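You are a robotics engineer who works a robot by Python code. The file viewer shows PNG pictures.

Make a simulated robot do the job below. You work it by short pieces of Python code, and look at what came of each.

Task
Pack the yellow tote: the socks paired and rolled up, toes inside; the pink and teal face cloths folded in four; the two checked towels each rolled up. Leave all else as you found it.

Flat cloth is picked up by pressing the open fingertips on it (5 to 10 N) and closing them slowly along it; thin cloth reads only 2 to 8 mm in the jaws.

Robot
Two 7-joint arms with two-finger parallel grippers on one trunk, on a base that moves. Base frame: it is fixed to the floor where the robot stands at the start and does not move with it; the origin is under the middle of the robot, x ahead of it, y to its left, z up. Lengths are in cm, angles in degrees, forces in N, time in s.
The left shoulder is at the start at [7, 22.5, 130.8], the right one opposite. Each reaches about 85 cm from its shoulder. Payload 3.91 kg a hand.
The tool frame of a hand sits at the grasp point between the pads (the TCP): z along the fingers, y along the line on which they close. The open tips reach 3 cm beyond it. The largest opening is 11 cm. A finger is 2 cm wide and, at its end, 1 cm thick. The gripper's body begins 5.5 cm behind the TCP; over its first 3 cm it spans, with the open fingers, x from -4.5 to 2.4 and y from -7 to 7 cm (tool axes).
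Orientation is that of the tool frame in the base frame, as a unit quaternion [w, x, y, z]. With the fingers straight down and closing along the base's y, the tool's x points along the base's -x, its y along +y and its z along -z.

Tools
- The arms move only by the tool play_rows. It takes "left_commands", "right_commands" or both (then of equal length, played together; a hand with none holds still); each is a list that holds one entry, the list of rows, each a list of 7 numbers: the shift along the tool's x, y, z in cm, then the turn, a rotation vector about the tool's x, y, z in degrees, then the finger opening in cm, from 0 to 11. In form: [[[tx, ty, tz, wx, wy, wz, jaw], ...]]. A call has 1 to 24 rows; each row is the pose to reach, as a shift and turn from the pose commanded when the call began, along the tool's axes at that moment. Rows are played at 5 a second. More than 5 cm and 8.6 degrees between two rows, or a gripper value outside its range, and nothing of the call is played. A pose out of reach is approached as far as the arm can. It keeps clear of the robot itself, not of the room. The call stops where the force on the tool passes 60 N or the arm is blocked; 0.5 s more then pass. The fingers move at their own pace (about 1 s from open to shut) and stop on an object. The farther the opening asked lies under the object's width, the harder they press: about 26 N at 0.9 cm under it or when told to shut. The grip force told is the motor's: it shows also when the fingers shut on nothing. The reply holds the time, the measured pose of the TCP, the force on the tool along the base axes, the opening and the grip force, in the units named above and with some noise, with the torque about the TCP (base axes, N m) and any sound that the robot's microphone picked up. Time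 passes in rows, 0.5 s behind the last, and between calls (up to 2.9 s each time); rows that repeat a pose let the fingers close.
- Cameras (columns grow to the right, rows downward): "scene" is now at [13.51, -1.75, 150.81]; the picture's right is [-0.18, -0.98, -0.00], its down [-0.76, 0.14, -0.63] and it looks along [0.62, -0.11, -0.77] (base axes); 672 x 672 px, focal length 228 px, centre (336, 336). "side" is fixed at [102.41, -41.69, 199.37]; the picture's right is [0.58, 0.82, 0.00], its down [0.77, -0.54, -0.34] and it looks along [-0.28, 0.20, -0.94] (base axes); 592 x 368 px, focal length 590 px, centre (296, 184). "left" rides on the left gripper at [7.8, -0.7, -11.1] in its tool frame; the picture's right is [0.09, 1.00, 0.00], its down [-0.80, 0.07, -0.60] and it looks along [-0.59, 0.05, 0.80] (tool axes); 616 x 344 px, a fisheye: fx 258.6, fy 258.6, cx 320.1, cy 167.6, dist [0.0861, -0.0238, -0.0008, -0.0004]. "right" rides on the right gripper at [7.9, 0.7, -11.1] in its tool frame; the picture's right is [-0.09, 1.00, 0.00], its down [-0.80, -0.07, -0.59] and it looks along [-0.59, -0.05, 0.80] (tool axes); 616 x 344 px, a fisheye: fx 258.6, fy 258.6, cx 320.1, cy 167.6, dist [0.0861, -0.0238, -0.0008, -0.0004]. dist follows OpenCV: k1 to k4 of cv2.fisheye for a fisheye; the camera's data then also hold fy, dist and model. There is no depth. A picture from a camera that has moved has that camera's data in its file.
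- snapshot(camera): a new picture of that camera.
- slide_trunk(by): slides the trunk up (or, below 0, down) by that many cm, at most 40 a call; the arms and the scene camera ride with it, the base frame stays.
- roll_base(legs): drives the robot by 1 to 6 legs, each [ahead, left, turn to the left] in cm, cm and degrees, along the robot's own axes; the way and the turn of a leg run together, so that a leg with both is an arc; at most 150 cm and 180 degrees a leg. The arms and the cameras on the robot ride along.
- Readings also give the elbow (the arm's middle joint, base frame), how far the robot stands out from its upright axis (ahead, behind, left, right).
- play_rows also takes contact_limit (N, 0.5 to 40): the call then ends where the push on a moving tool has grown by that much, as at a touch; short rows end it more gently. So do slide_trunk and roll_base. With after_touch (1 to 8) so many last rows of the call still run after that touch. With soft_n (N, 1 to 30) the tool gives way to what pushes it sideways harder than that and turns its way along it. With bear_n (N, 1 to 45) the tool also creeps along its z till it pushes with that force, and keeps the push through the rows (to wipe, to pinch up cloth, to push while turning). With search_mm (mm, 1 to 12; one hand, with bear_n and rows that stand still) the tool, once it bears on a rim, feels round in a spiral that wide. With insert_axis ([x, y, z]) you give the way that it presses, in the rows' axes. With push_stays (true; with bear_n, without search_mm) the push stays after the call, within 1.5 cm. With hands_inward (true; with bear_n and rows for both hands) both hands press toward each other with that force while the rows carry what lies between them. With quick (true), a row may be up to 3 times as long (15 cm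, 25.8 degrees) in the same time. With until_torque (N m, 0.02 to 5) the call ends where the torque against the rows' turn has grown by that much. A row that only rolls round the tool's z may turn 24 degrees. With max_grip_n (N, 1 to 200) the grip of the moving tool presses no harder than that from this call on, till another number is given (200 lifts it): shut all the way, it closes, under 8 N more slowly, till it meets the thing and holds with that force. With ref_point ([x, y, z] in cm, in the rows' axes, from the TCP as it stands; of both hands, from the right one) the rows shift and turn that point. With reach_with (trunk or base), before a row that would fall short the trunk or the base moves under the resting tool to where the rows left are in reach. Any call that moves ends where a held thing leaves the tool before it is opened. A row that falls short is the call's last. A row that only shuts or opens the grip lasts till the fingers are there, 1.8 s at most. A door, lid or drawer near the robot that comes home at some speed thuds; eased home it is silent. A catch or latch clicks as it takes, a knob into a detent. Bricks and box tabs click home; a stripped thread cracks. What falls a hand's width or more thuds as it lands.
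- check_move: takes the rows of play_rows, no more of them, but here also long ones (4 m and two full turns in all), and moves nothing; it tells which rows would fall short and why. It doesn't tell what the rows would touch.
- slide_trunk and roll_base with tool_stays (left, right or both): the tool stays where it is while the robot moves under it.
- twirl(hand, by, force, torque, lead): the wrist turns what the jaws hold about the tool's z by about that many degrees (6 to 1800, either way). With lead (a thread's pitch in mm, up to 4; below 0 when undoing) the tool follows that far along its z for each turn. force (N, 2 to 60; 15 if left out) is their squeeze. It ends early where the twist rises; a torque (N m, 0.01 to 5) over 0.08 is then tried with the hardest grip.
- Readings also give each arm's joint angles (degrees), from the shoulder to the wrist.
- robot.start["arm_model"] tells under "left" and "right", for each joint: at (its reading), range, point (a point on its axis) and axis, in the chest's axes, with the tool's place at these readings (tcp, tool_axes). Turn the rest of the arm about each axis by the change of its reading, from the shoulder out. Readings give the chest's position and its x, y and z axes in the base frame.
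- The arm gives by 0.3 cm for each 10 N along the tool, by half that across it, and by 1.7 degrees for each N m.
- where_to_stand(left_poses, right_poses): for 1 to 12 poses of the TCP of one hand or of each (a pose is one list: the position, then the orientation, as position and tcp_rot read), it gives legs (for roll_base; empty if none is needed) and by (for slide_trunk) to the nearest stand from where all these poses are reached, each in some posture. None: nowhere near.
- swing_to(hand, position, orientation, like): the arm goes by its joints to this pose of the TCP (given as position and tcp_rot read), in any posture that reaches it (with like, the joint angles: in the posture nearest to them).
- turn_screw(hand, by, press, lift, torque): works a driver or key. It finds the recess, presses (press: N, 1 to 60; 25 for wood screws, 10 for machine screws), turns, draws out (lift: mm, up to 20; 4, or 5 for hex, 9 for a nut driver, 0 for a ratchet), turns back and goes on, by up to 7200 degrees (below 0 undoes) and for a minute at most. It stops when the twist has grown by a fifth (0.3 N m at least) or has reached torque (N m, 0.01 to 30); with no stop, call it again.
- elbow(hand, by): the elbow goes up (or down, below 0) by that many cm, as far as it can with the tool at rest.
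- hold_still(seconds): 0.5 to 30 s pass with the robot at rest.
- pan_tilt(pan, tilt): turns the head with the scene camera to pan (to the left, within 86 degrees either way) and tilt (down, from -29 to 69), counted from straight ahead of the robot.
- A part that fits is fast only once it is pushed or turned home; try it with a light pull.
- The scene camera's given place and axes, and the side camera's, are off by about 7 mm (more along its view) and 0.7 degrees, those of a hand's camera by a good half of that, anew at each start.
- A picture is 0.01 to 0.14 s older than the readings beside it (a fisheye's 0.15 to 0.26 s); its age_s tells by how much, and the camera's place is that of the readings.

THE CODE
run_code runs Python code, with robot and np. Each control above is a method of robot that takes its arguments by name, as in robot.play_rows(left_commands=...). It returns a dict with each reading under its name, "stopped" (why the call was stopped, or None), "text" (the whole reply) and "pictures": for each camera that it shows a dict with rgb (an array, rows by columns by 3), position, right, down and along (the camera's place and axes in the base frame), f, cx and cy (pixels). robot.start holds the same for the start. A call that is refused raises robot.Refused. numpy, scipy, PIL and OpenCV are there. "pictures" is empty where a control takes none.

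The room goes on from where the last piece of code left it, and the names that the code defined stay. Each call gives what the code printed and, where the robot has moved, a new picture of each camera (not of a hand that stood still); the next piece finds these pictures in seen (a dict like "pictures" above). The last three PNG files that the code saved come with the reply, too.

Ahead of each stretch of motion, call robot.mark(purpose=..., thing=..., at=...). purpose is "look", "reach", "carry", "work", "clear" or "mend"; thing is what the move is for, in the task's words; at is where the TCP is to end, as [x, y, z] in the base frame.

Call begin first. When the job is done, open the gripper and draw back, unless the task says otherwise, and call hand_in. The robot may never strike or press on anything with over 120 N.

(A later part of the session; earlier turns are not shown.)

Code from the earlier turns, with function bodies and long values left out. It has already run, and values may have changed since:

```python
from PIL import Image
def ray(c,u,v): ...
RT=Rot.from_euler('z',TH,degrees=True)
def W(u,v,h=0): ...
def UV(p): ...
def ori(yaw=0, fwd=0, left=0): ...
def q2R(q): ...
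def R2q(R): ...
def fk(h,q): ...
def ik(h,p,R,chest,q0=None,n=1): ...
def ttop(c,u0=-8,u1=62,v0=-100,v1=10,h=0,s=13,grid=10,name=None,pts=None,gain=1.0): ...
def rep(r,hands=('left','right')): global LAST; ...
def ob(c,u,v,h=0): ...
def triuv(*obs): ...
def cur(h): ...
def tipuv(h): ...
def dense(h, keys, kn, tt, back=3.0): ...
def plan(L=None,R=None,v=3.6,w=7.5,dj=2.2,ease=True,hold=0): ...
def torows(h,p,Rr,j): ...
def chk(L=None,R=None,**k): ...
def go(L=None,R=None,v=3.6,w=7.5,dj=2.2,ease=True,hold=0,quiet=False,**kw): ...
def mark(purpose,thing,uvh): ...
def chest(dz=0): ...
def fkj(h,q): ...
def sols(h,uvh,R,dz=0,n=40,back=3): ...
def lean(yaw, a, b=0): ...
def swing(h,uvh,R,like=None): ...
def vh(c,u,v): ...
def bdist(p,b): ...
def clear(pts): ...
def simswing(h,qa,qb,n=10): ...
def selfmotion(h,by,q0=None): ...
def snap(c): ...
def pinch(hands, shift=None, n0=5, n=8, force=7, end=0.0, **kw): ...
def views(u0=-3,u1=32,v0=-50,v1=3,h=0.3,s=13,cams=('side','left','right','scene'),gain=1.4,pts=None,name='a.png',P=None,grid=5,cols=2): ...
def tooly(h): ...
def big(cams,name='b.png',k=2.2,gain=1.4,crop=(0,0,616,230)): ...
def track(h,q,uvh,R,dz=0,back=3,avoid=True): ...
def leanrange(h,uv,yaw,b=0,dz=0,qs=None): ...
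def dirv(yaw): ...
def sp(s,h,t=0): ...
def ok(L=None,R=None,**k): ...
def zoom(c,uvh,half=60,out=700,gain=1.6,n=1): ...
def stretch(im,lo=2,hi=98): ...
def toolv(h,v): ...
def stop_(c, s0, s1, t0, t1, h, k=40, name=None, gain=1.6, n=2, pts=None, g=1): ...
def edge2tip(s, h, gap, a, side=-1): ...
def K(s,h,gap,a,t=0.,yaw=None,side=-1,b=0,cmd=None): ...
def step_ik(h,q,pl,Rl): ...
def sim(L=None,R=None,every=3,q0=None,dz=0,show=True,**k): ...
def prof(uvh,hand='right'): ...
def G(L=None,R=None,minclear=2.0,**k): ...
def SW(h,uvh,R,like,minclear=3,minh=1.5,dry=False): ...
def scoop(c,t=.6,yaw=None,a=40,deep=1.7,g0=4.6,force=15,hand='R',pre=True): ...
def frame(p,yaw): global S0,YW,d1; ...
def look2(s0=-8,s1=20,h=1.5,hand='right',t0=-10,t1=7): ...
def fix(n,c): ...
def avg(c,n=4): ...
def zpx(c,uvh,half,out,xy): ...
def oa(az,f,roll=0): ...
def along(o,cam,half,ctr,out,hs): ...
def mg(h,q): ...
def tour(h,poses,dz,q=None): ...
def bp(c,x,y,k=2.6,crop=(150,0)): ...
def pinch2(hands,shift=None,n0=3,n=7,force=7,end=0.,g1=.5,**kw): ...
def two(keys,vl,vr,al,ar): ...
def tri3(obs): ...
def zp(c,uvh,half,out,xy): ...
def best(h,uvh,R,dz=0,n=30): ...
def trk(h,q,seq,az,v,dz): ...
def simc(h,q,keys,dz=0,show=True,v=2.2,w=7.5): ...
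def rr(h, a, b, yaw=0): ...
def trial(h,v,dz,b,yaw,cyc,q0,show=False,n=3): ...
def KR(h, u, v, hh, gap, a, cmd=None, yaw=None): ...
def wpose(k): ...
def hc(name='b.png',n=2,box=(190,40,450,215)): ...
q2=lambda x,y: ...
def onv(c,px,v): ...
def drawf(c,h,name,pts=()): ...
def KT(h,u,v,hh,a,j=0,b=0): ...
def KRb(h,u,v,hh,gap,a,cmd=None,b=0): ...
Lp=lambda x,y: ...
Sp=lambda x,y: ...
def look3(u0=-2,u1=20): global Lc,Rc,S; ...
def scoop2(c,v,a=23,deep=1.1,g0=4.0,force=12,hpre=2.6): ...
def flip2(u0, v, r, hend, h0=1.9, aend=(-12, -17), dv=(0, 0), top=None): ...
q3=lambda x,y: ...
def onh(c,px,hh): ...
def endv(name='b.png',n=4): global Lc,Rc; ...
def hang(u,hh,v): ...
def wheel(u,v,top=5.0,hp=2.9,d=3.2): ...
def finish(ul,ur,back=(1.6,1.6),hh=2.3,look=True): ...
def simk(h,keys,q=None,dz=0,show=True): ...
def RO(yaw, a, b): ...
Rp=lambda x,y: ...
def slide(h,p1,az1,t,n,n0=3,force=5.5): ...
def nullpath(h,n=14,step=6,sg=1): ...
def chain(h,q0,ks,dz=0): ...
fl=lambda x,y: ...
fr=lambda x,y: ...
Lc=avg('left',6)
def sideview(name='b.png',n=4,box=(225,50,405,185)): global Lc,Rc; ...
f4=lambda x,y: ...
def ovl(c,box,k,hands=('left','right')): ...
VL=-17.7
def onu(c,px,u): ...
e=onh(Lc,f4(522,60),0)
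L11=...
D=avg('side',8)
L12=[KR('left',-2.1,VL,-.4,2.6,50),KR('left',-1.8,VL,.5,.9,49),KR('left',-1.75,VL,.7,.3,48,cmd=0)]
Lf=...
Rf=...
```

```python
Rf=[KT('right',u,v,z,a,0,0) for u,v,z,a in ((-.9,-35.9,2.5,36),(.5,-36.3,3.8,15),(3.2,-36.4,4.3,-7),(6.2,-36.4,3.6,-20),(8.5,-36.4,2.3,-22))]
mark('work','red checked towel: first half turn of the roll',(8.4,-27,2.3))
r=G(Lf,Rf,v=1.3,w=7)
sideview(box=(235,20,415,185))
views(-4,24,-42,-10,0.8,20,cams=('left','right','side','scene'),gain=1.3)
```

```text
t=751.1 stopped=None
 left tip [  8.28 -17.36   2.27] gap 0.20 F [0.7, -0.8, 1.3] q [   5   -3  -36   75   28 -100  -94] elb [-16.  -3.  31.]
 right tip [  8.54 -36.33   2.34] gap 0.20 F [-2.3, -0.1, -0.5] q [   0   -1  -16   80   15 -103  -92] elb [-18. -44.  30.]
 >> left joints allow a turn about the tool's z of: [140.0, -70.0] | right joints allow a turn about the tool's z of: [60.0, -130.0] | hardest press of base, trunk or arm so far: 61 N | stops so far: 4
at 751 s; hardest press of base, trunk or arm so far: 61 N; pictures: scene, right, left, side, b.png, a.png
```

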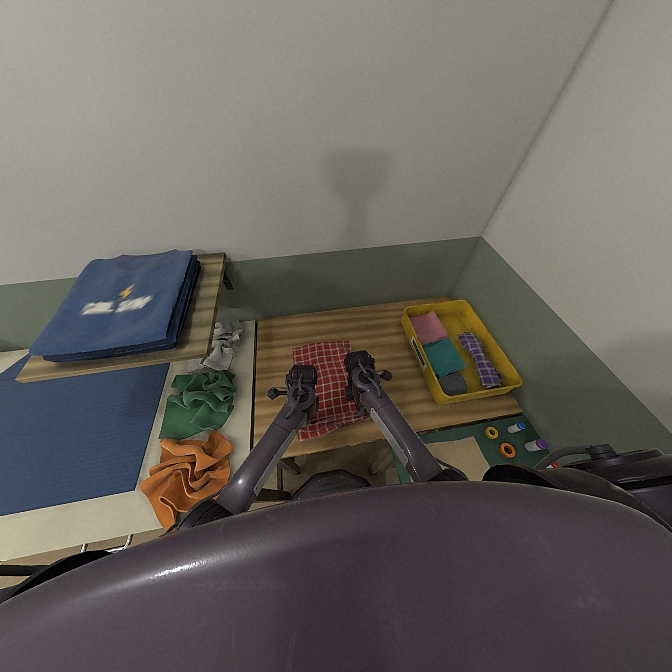

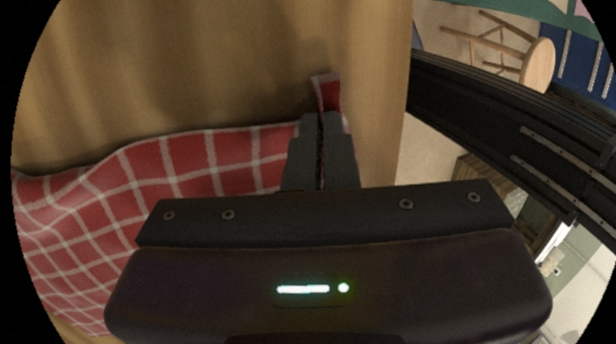

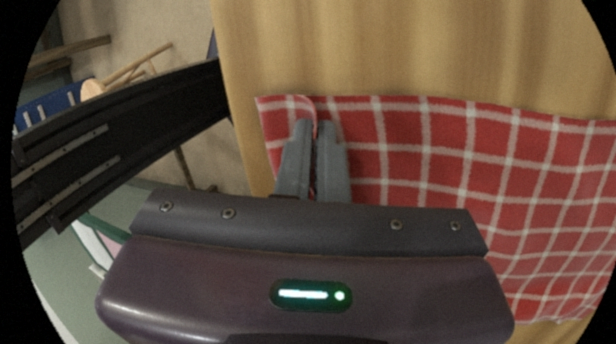

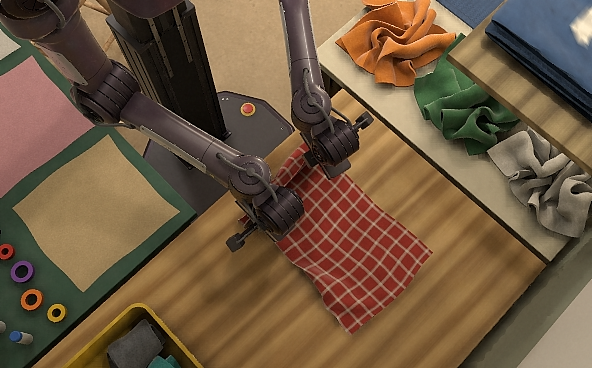

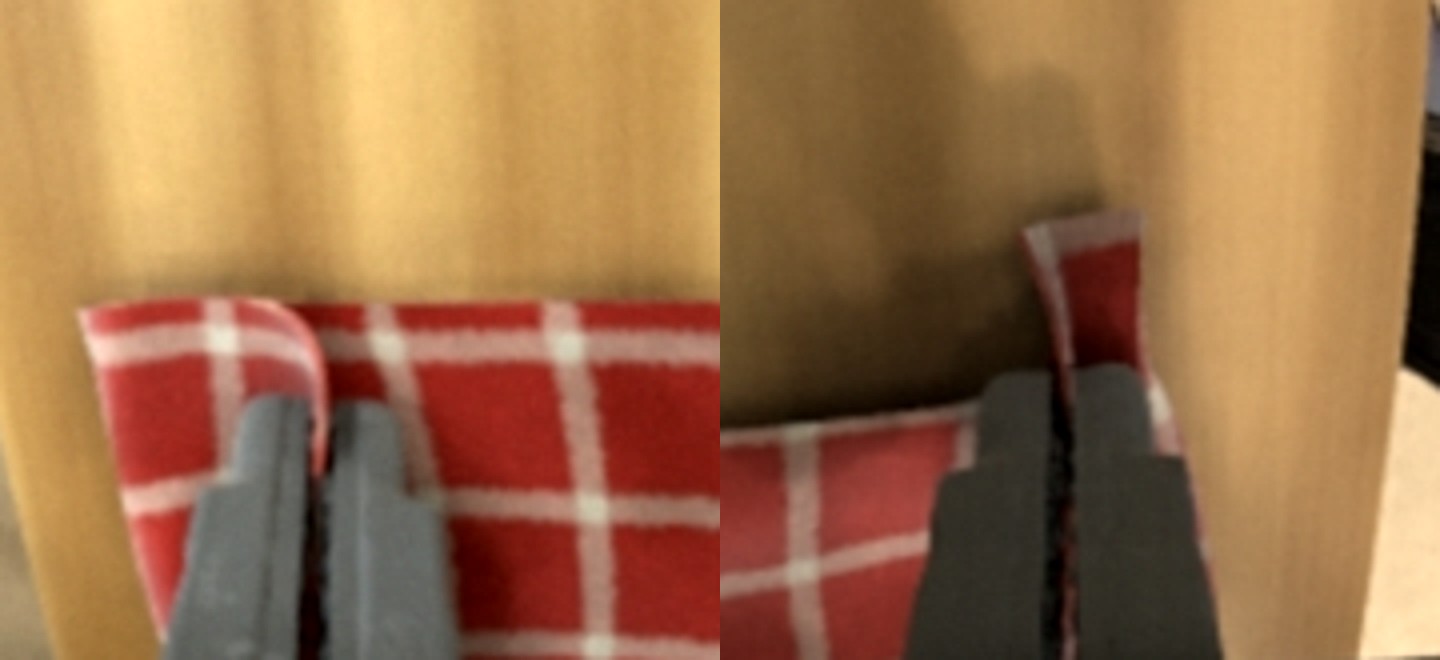

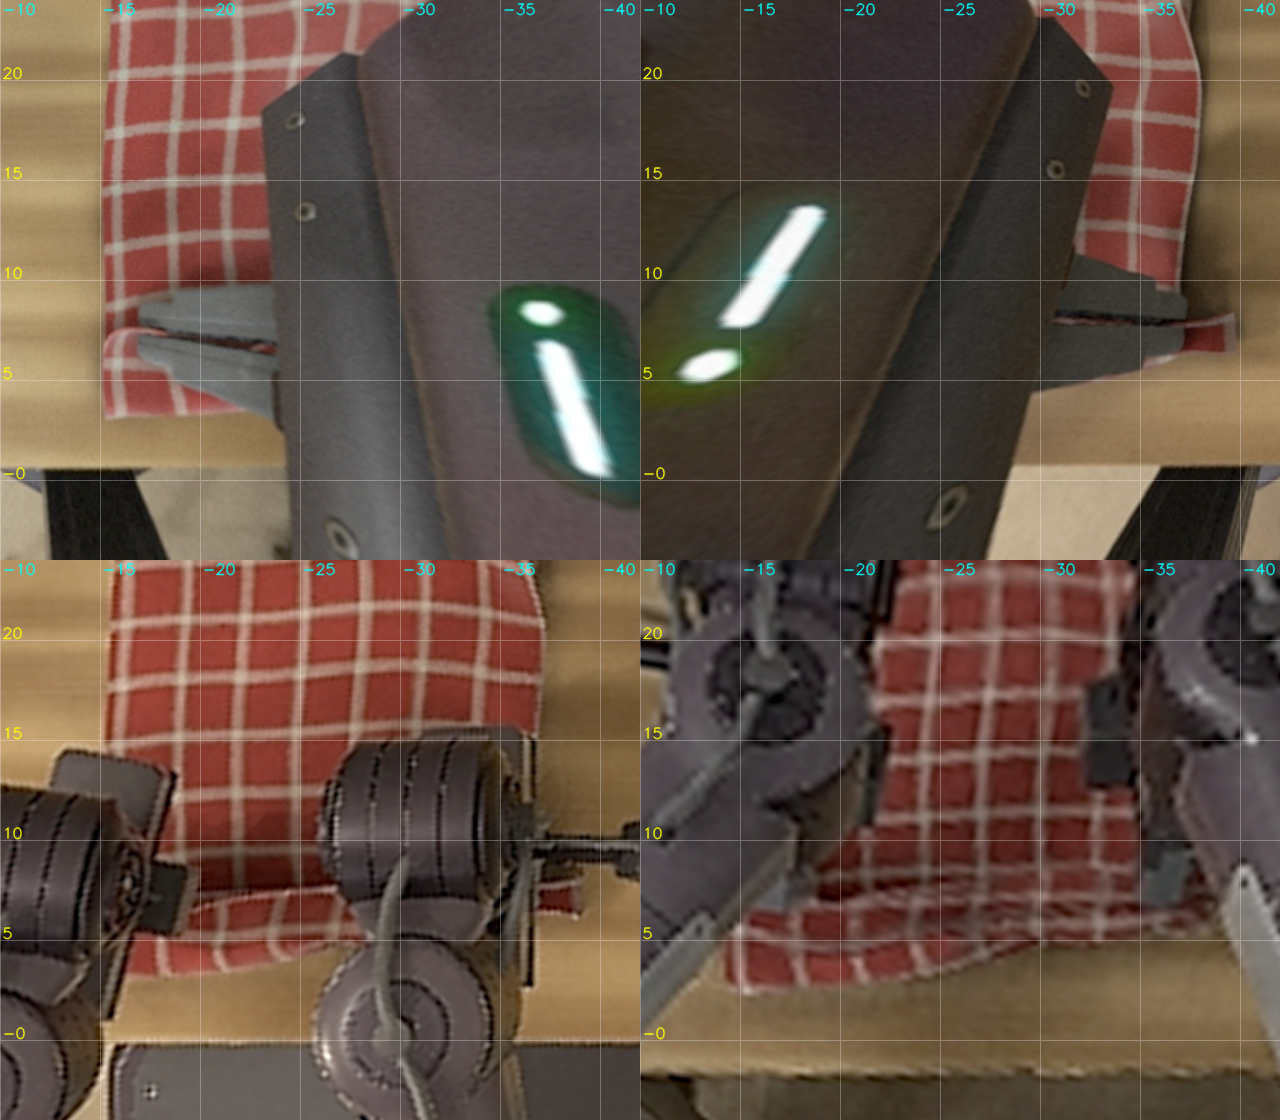

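```python
S=avg('scene',10);D=avg('side',8);Rc=avg('right',8)
a=stretch(np.array(Image.fromarray(S['rgb'][395:448,290:380]).resize((1440,848),Image.LANCZOS)),.5,99.8)
Image.fromarray(a).save('a.png')
b=stretch(np.array(Image.fromarray(Rc['rgb'][60:200,240:380]).resize((840,840),Image.LANCZOS)),.5,99.5)
c=stretch(np.array(Image.fromarray(D['rgb'][135:255,225:345]).resize((840,840),Image.LANCZOS)),.5,99.5)
Image.fromarray(np.hstack([b,c])).save('b.png')
```

```text
at 751 s; hardest press of base, trunk or arm so far: 61 N; pictures: a.png, b.png
```

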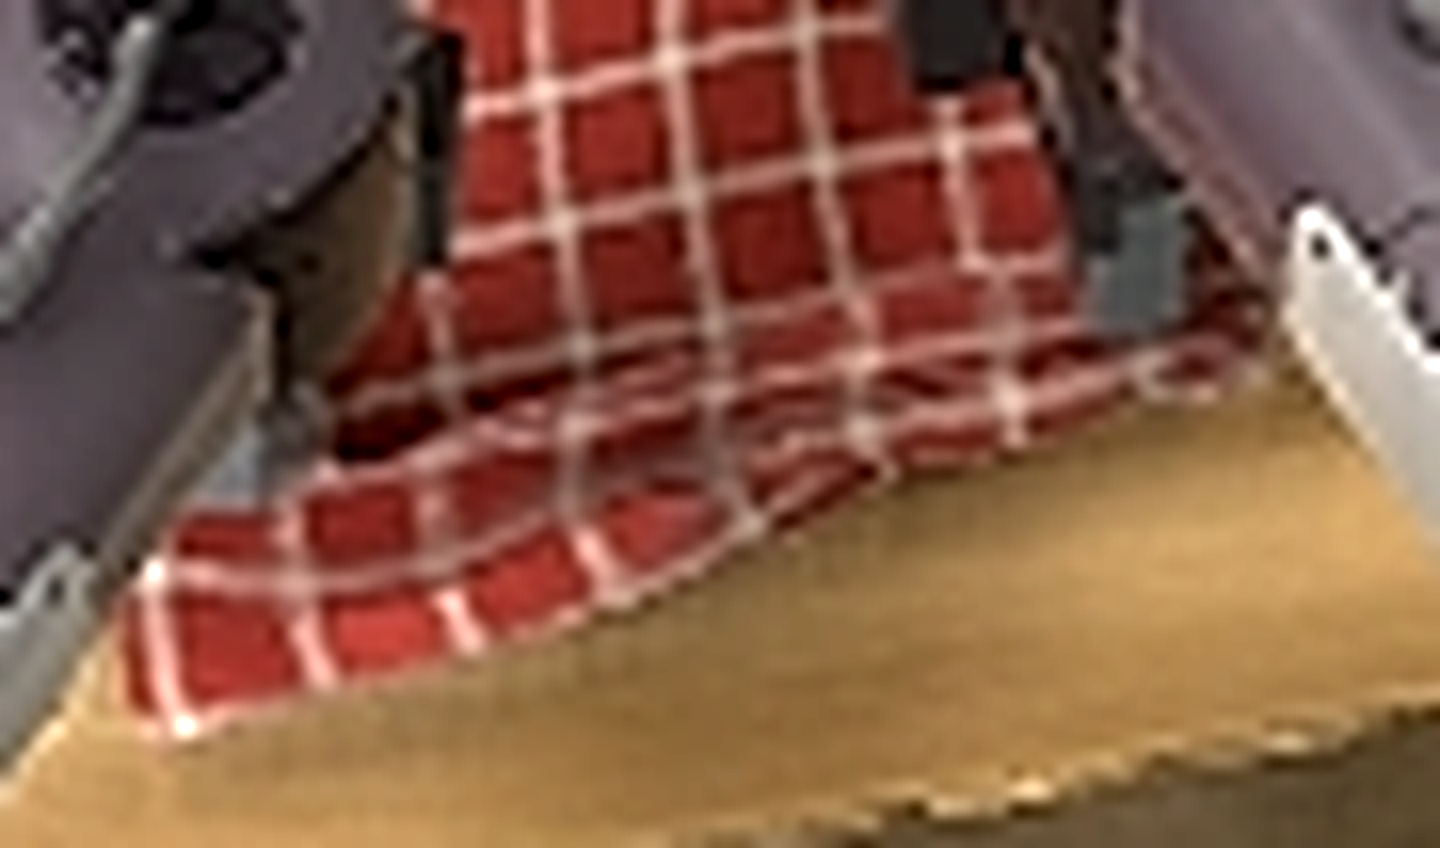

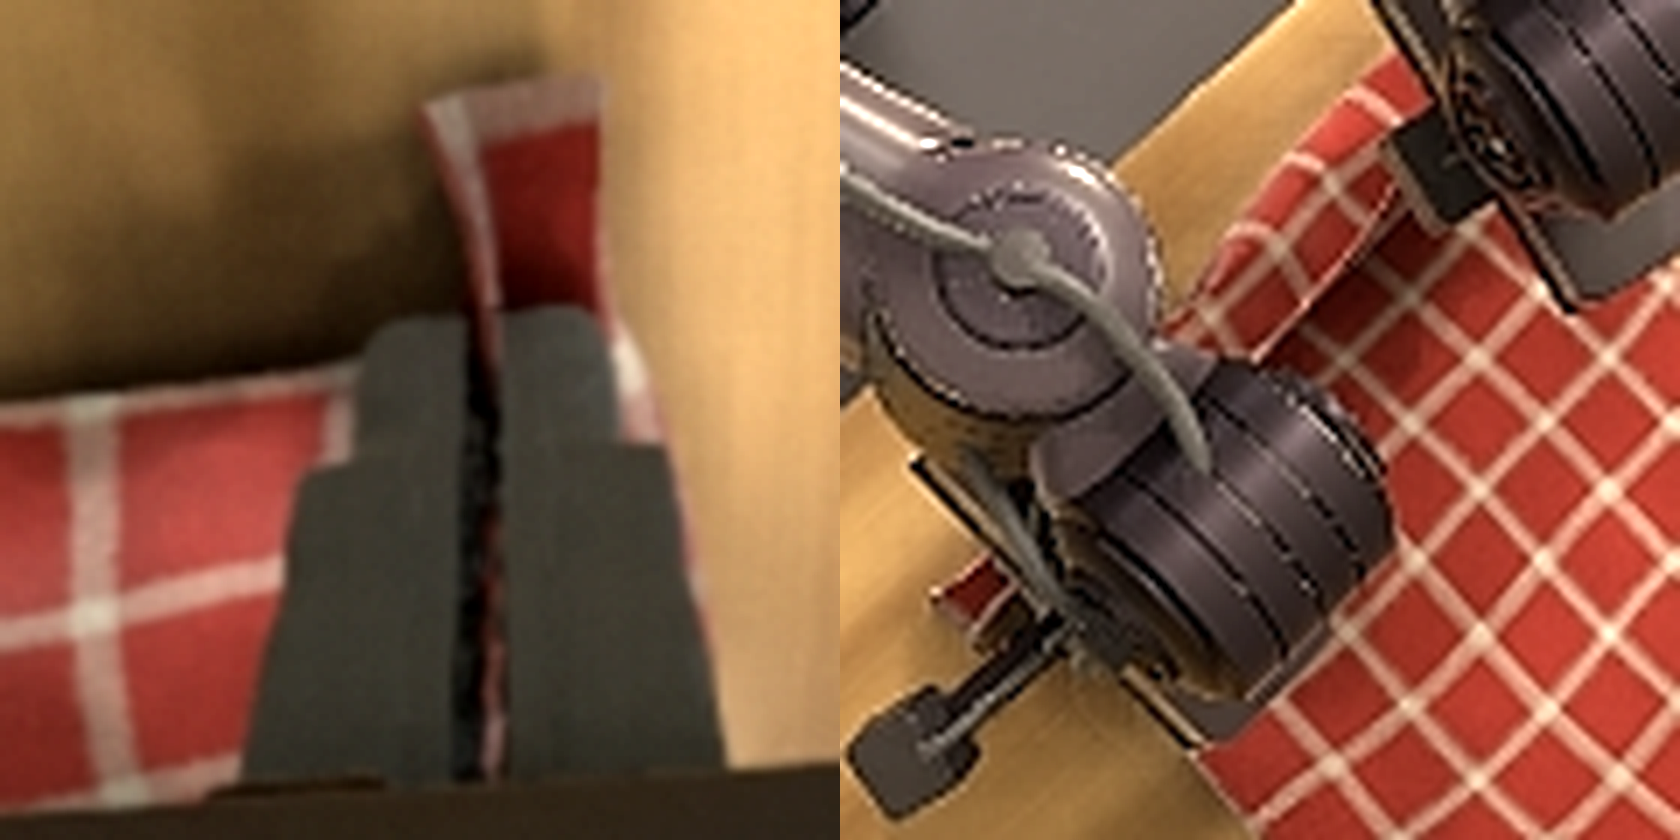

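```python
up=[(7.3,4.6,-8),(9,10,12),(13.5,16.5,28),(18,22,40)]
Lu=[KT('left',u,-17.3,z,a+2,0,b) for (u,z,a),b in zip(up,(-2.5,0,0,0))]
Ru=[KT('right',u,-36.5,z,a,0,0) for u,z,a in up]
print(ok(Lu,Ru,v=2.4,w=7));o=sim(Lu,Ru,v=2.4,w=7,every=1)
```

```text
12 rows: every row is in reach
l 0 err 0.0 [  3  -2 -37  79  29 -98 -93] elb [-17.  -2.  31.] (13.7, 'table', 4)
l 1 err 0.0 [ -1   2 -39  87  31 -95 -92] elb [-19.  -0.  30.] (15.2, 'table', 4)
l 2 err 0.0 [ -4   5 -41  94  33 -92 -91] elb [-20.   2.  30.] (16.8, 'table', 4)
l 3 err 0.0 [ -7   9 -43 101  34 -87 -91] elb [-22.   3.  31.] (17.5, 'Lshelf', 3)
l 4 err 0.0 [ -8  12 -44 107  35 -83 -90] elb [-23.   5.  31.] (18.0, 'Lshelf', 3)
l 5 err 0.0 [ -9  15 -47 111  37 -78 -89] elb [-23.   7.  31.] (18.4, 'Lshelf', 3)
l 6 err 0.0 [ -7  18 -49 114  39 -76 -87] elb [-22.   8.  32.] (18.2, 'Lshelf', 4)
l 7 err 0.0 [ -6  20 -51 117  41 -74 -87] elb [-21.   9.  32.] (17.8, 'Lshelf', 4)
l 8 err 0.0 [ -4  22 -52 118  42 -72 -87] elb [-21.  10.  32.] (17.4, 'Lshelf', 4)
l 9 err 0.0 [ -2  23 -54 120  44 -69 -87] elb [-20.  10.  32.] (16.9, 'Lshelf', 4)
l 10 err 0.0 [  0  24 -54 121  45 -67 -87] elb [-19.  11.  32.] (16.4, 'Lshelf', 4)
l 11 err 0.0 [  0  24 -54 121  45 -66 -87] elb [-19.  11.  32.] (16.2, 'Lshelf', 4)
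left worst (13.7, 'table', 4)
r 0 err 0.0 [  -3    0  -16   85   15 -101  -92] elb [-19. -44.  30.] (13.5, 'table', 4)
r 1 err 0.0 [ -9   2 -17  94  16 -96 -91] elb [-23. -45.  31.] (15.1, 'table', 4)
r 2 err 0.0 [-14   4 -19 102  17 -92 -90] elb [-25. -46.  31.] (16.8, 'table', 4)
r 3 err 0.0 [-17   6 -20 108  18 -87 -89] elb [-27. -47.  31.] (16.1, 'Rshelf', 1)
r 4 err 0.0 [-20   9 -22 113  19 -83 -88] elb [-28. -49.  32.] (14.6, 'Rshelf', 1)
r 5 err 0.0 [-22  13 -24 118  20 -78 -86] elb [-29. -51.  33.] (12.9, 'Rshelf', 1)
r 6 err 0.0 [-22  15 -25 121  22 -75 -85] elb [-29. -52.  33.] (11.5, 'Rshelf', 1)
r 7 err 0.0 [-21  18 -27 123  23 -73 -84] elb [-28. -53.  33.] (10.4, 'Rshelf', 1)
r 8 err 0.0 [-20  20 -28 125  25 -71 -84] elb [-28. -54.  33.] (9.3, 'Rshelf', 1)
r 9 err 0.0 [-18  22 -29 126  27 -68 -83] elb [-27. -55.  33.] (8.4, 'Rshelf', 1)
r 10 err 0.0 [-17  23 -30 127  28 -66 -83] elb [-26. -56.  33.] (7.8, 'Rshelf', 1)
r 11 err 0.0 [-16  23 -30 127  29 -66 -83] elb [-26. -56.  33.] (7.7, 'Rshelf', 1)
right worst (7.7, 'Rshelf', 1)
at 751 s; hardest press of base, trunk or arm so far: 61 N; pictures: scene, side
```

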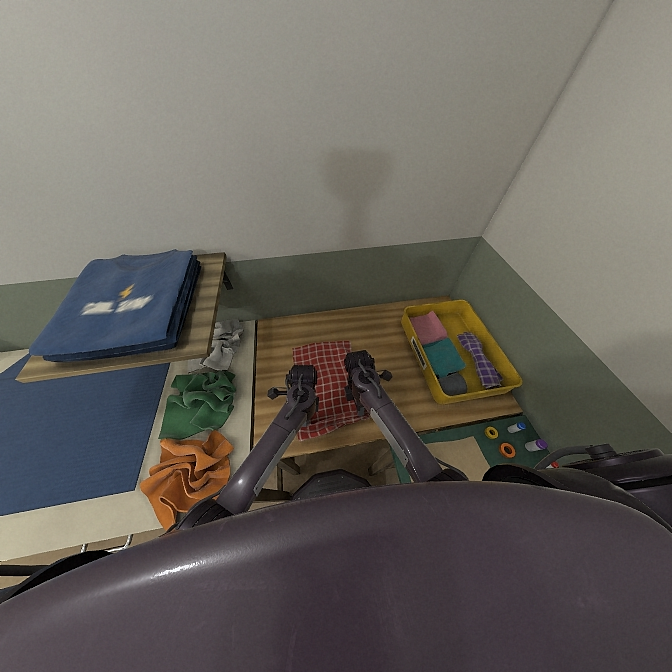

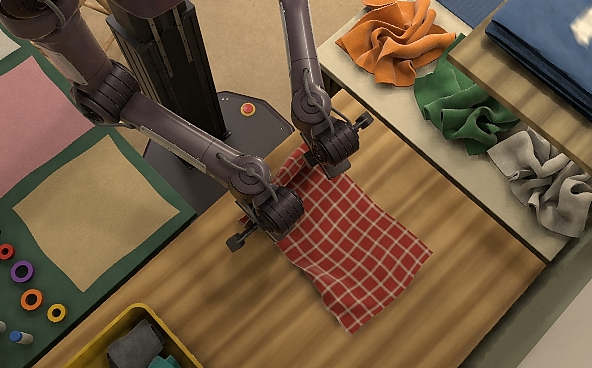

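```python
mark('mend','red checked towel: free the turned-under edge',(18,-27,22))
r=G(Lu[:3],Ru[:3],v=2.4,w=7)
D=avg('side',4);S=avg('scene',4)
Image.fromarray(np.hstack([stretch(np.array(Image.fromarray(D['rgb'][130:350,230:450]).resize((770,770),Image.LANCZOS))),stretch(np.array(Image.fromarray(S['rgb'][325:435,275:385]).resize((770,770),Image.LANCZOS)))])).save('a.png')
```

```text
t=754.1 stopped=None
 left tip [ 13.41 -17.26  16.5 ] gap 0.20 F [0.6, -1.8, 0.0] q [ -5  21 -52 118  43 -72 -88] elb [-21.  10.  32.]
 right tip [ 13.41 -36.62  16.5 ] gap 0.20 F [-1.2, -0.2, -1.1] q [-20  19 -28 125  27 -72 -86] elb [-28. -54.  33.]
 >> left joints allow a turn about the tool's z of: [270.0, -80.0] | right joints allow a turn about the tool's z of: [70.0, -250.0] | hardest press of base, trunk or arm so far: 61 N | stops so far: 4
at 754 s; hardest press of base, trunk or arm so far: 61 N; pictures: scene, right, left, side, a.png
```

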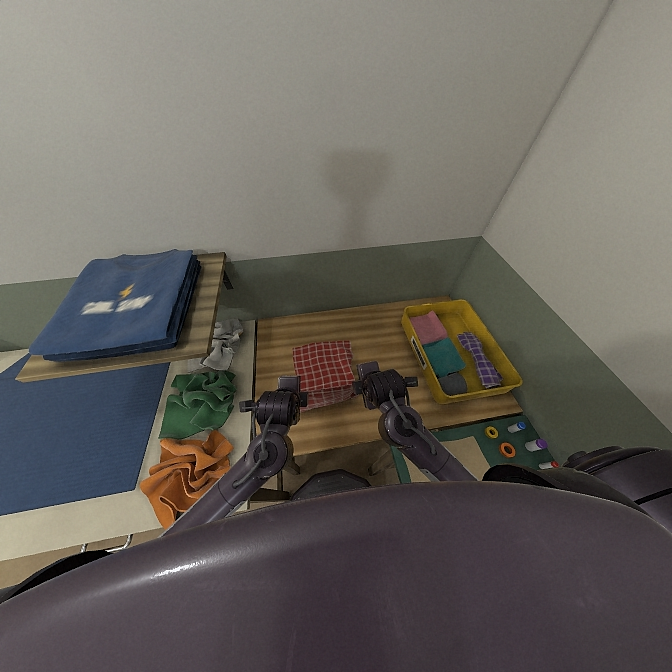

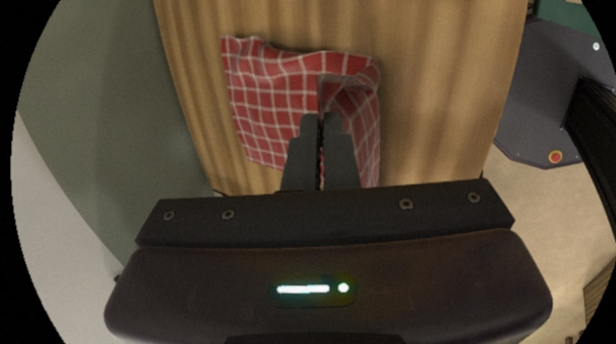

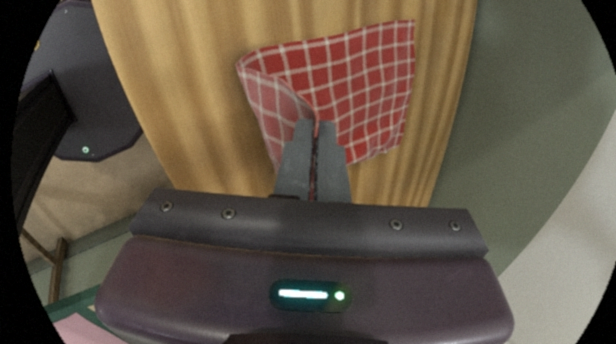

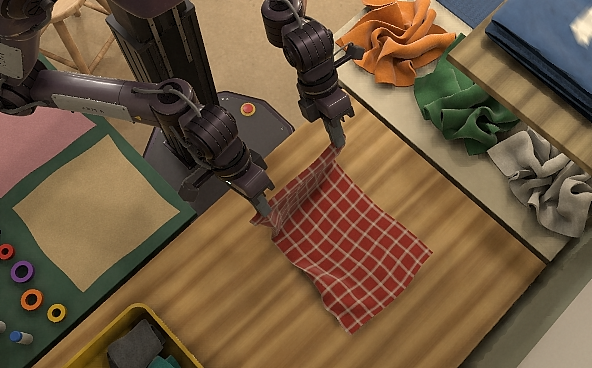

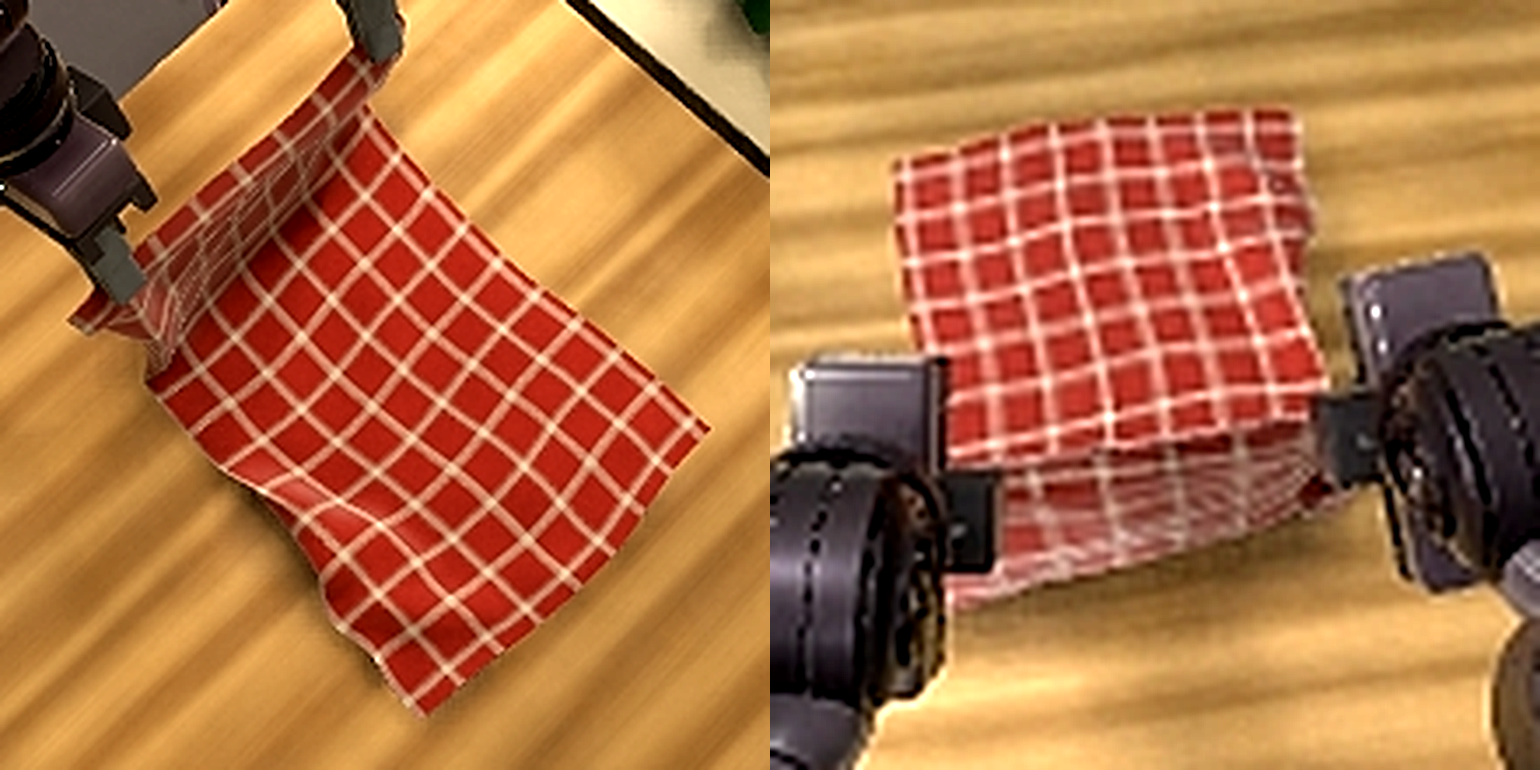

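```python
up=[(18,22,39),(23,28,50)]
Lu=[KT('left',u,-17.3,z,a+2,0,0) for u,z,a in up]
Ru=[KT('right',u,-36.7,z,a,0,0) for u,z,a in up]
print(ok(Lu,Ru,v=2.4,w=7));o=sim(Lu,Ru,v=2.4,w=7,every=2)
r=G(Lu,Ru,v=2.4,w=7,minclear=5)
D=avg('side',4);S=avg('scene',4)
Image.fromarray(np.hstack([stretch(np.array(Image.fromarray(D['rgb'][130:350,240:460]).resize((770,770),Image.LANCZOS))),stretch(np.array(Image.fromarray(S['rgb'][305:415,275:385]).resize((770,770),Image.LANCZOS)))])).save('a.png')
sideview(box=(235,10,415,175))
```

```text
7 rows: every row is in reach
l 0 err 0.0 [ -4  21 -52 118  44 -72 -88] elb [-21.  10.  32.] (17.3, 'Lshelf', 4)
l 2 err 0.0 [  0  23 -53 121  45 -68 -88] elb [-19.  10.  32.] (16.2, 'Lshelf', 4)
l 4 err 0.0 [  2  22 -52 122  44 -65 -89] elb [-18.  10.  32.] (15.4, 'Lshelf', 4)
l 6 err 0.0 [  4  22 -50 122  42 -62 -88] elb [-17.  10.  32.] (15.0, 'Lshelf', 4)
left worst (15.0, 'Lshelf', 4)
r 0 err 0.0 [-20  19 -27 125  27 -71 -87] elb [-28. -54.  33.] (10.0, 'Rshelf', 1)
r 2 err 0.0 [-17  20 -28 127  28 -67 -86] elb [-26. -54.  33.] (9.1, 'Rshelf', 1)
r 4 err 0.0 [-13  21 -29 128  29 -64 -87] elb [-25. -55.  32.] (8.8, 'Rshelf', 1)
r 6 err 0.0 [-10  21 -28 128  29 -63 -87] elb [-23. -55.  32.] (9.0, 'Rshelf', 1)
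right worst (8.8, 'Rshelf', 1)
t=756.3 stopped=None
 left tip [ 23.04 -17.43  28.09] gap 0.20 F [0.3, -2.6, 0.2] q [  4  23 -51 123  44 -62 -89] elb [-16.  10.  32.]
 right tip [ 23.05 -36.68  28.02] gap 0.20 F [0.0, 0.5, -1.5] q [-10  22 -30 129  31 -62 -86] elb [-23. -55.  32.]
 >> left joints allow a turn about the tool's z of: [280.0, -80.0] | right joints allow a turn about the tool's z of: [60.0, -250.0] | hardest press of base, trunk or arm so far: 61 N | stops so far: 4
at 757 s; hardest press of base, trunk or arm so far: 61 N; pictures: scene, right, left, side, a.png, b.png
```

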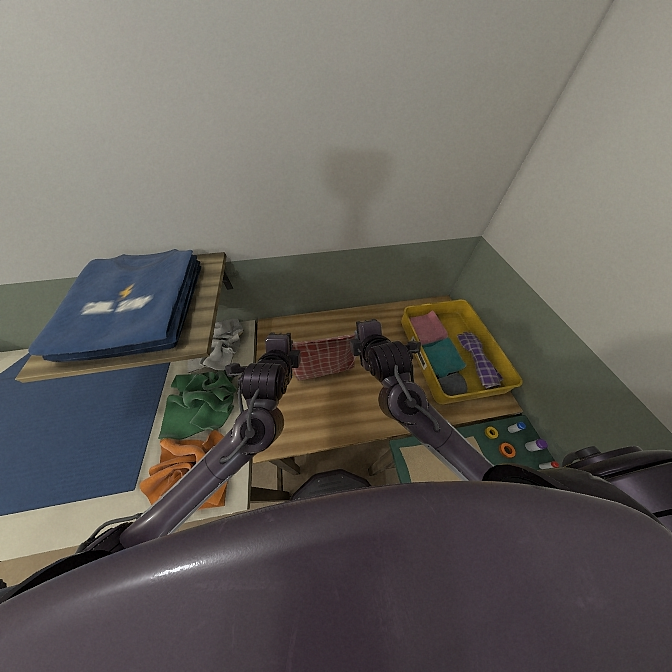

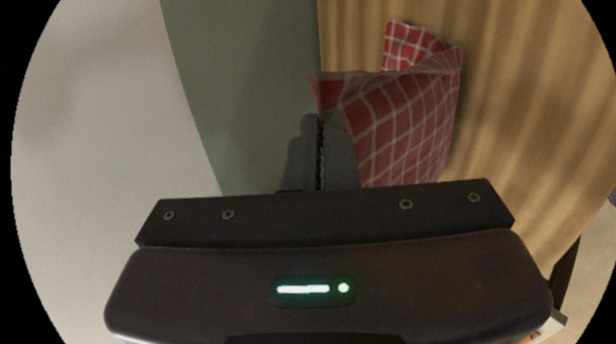

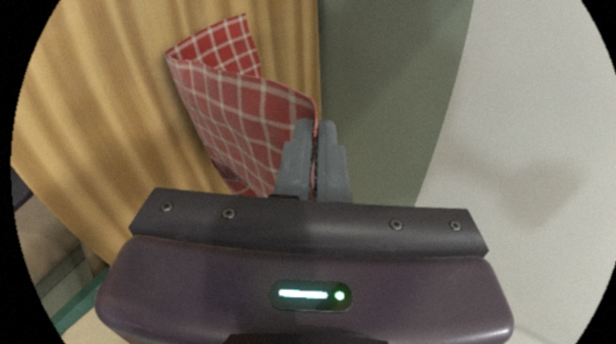

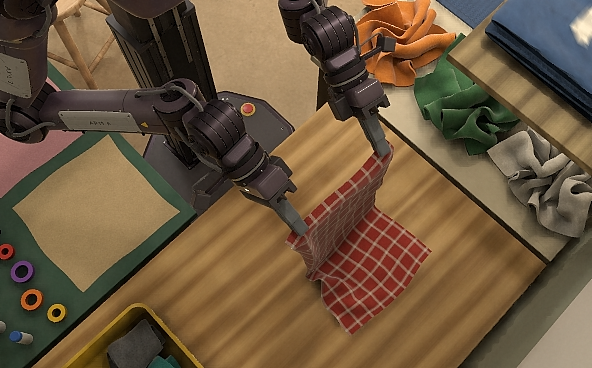

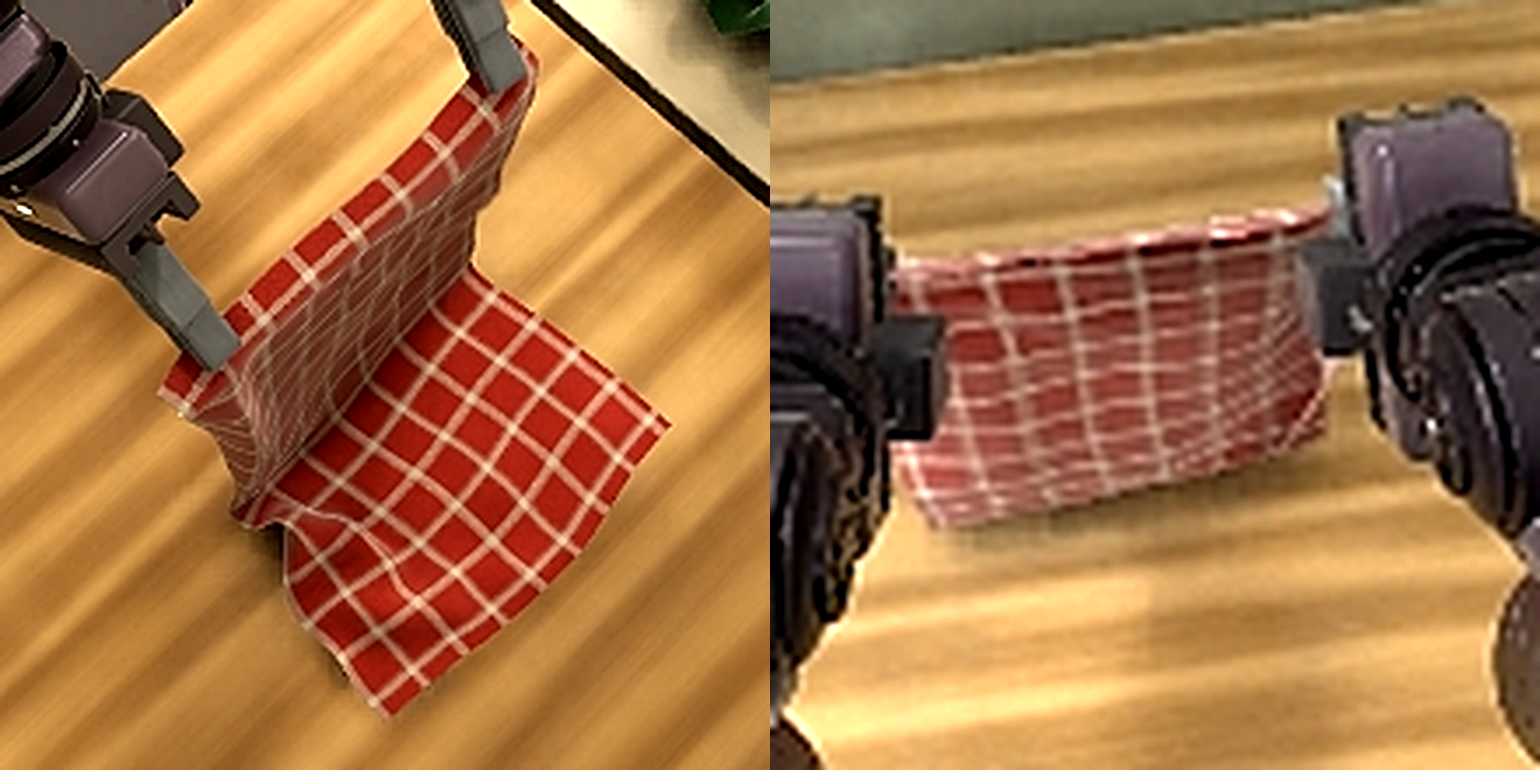

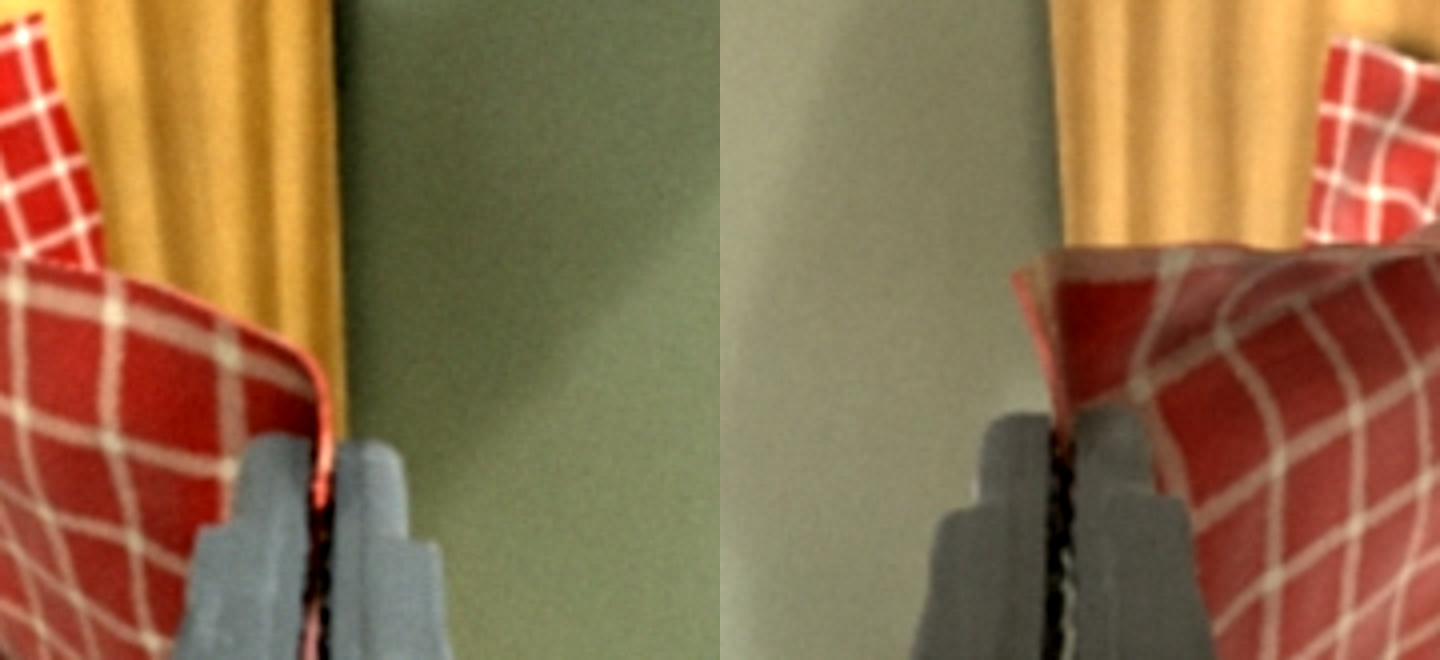

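```python
up=[(28.5,34,57)]
Lu=[KT('left',u,-17.3,z,a+2,0,0) for u,z,a in up]
Ru=[KT('right',u,-36.7,z,a,0,0) for u,z,a in up]
o=sim(Lu,Ru,v=2.4,w=7,every=2)
r=G(Lu,Ru,v=2.4,w=7,minclear=5,hold=1)
D=avg('side',4);S=avg('scene',4)
Image.fromarray(np.hstack([stretch(np.array(Image.fromarray(D['rgb'][130:350,260:480]).resize((770,770),Image.LANCZOS))),stretch(np.array(Image.fromarray(S['rgb'][285:395,275:385]).resize((770,770),Image.LANCZOS)))])).save('a.png')
Rc=avg('right',4);Image.fromarray(stretch(np.array(Image.fromarray(Rc['rgb'][0:200,280:520]).resize((1080,900),Image.LANCZOS)))).save('b.png')
```

```text
l 0 err 0.0 [  5  22 -50 122  42 -62 -88] elb [-16.  10.  32.] (14.9, 'Lshelf', 4)
l 2 err 0.0 [  8  20 -46 121  38 -62 -87] elb [-15.   9.  32.] (14.7, 'Lshelf', 4)
l 4 err 0.0 [  9  18 -43 120  34 -62 -87] elb [-14.   8.  32.] (14.9, 'Lshelf', 4)
left worst (14.7, 'Lshelf', 4)
r 0 err 0.0 [ -9  21 -28 128  28 -62 -86] elb [-23. -55.  32.] (9.0, 'Rshelf', 1)
r 2 err 0.0 [ -5  19 -26 127  26 -63 -86] elb [-20. -54.  32.] (10.4, 'Rshelf', 1)
r 4 err 0.0 [ -1  17 -25 126  24 -63 -86] elb [-19. -53.  32.] (11.5, 'Rshelf', 1)
right worst (9.0, 'Rshelf', 1)
t=758.4 stopped=None
 left tip [ 28.42 -17.26  33.94] gap 0.20 F [-0.4, -3.3, -0.2] q [  9  19 -44 121  34 -62 -86] elb [-14.   8.  32.]
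 right tip [ 28.47 -36.72  34.01] gap 0.20 F [-1.9, 2.2, -0.9] q [ -1  18 -27 126  27 -64 -87] elb [-18. -54.  32.]
 >> left joints allow a turn about the tool's z of: [270.0, -60.0] | right joints allow a turn about the tool's z of: [60.0, -250.0] | hardest press of base, trunk or arm so far: 61 N | stops so far: 4
at 760 s; hardest press of base, trunk or arm so far: 61 N; pictures: scene, right, left, side, a.png, b.png
```

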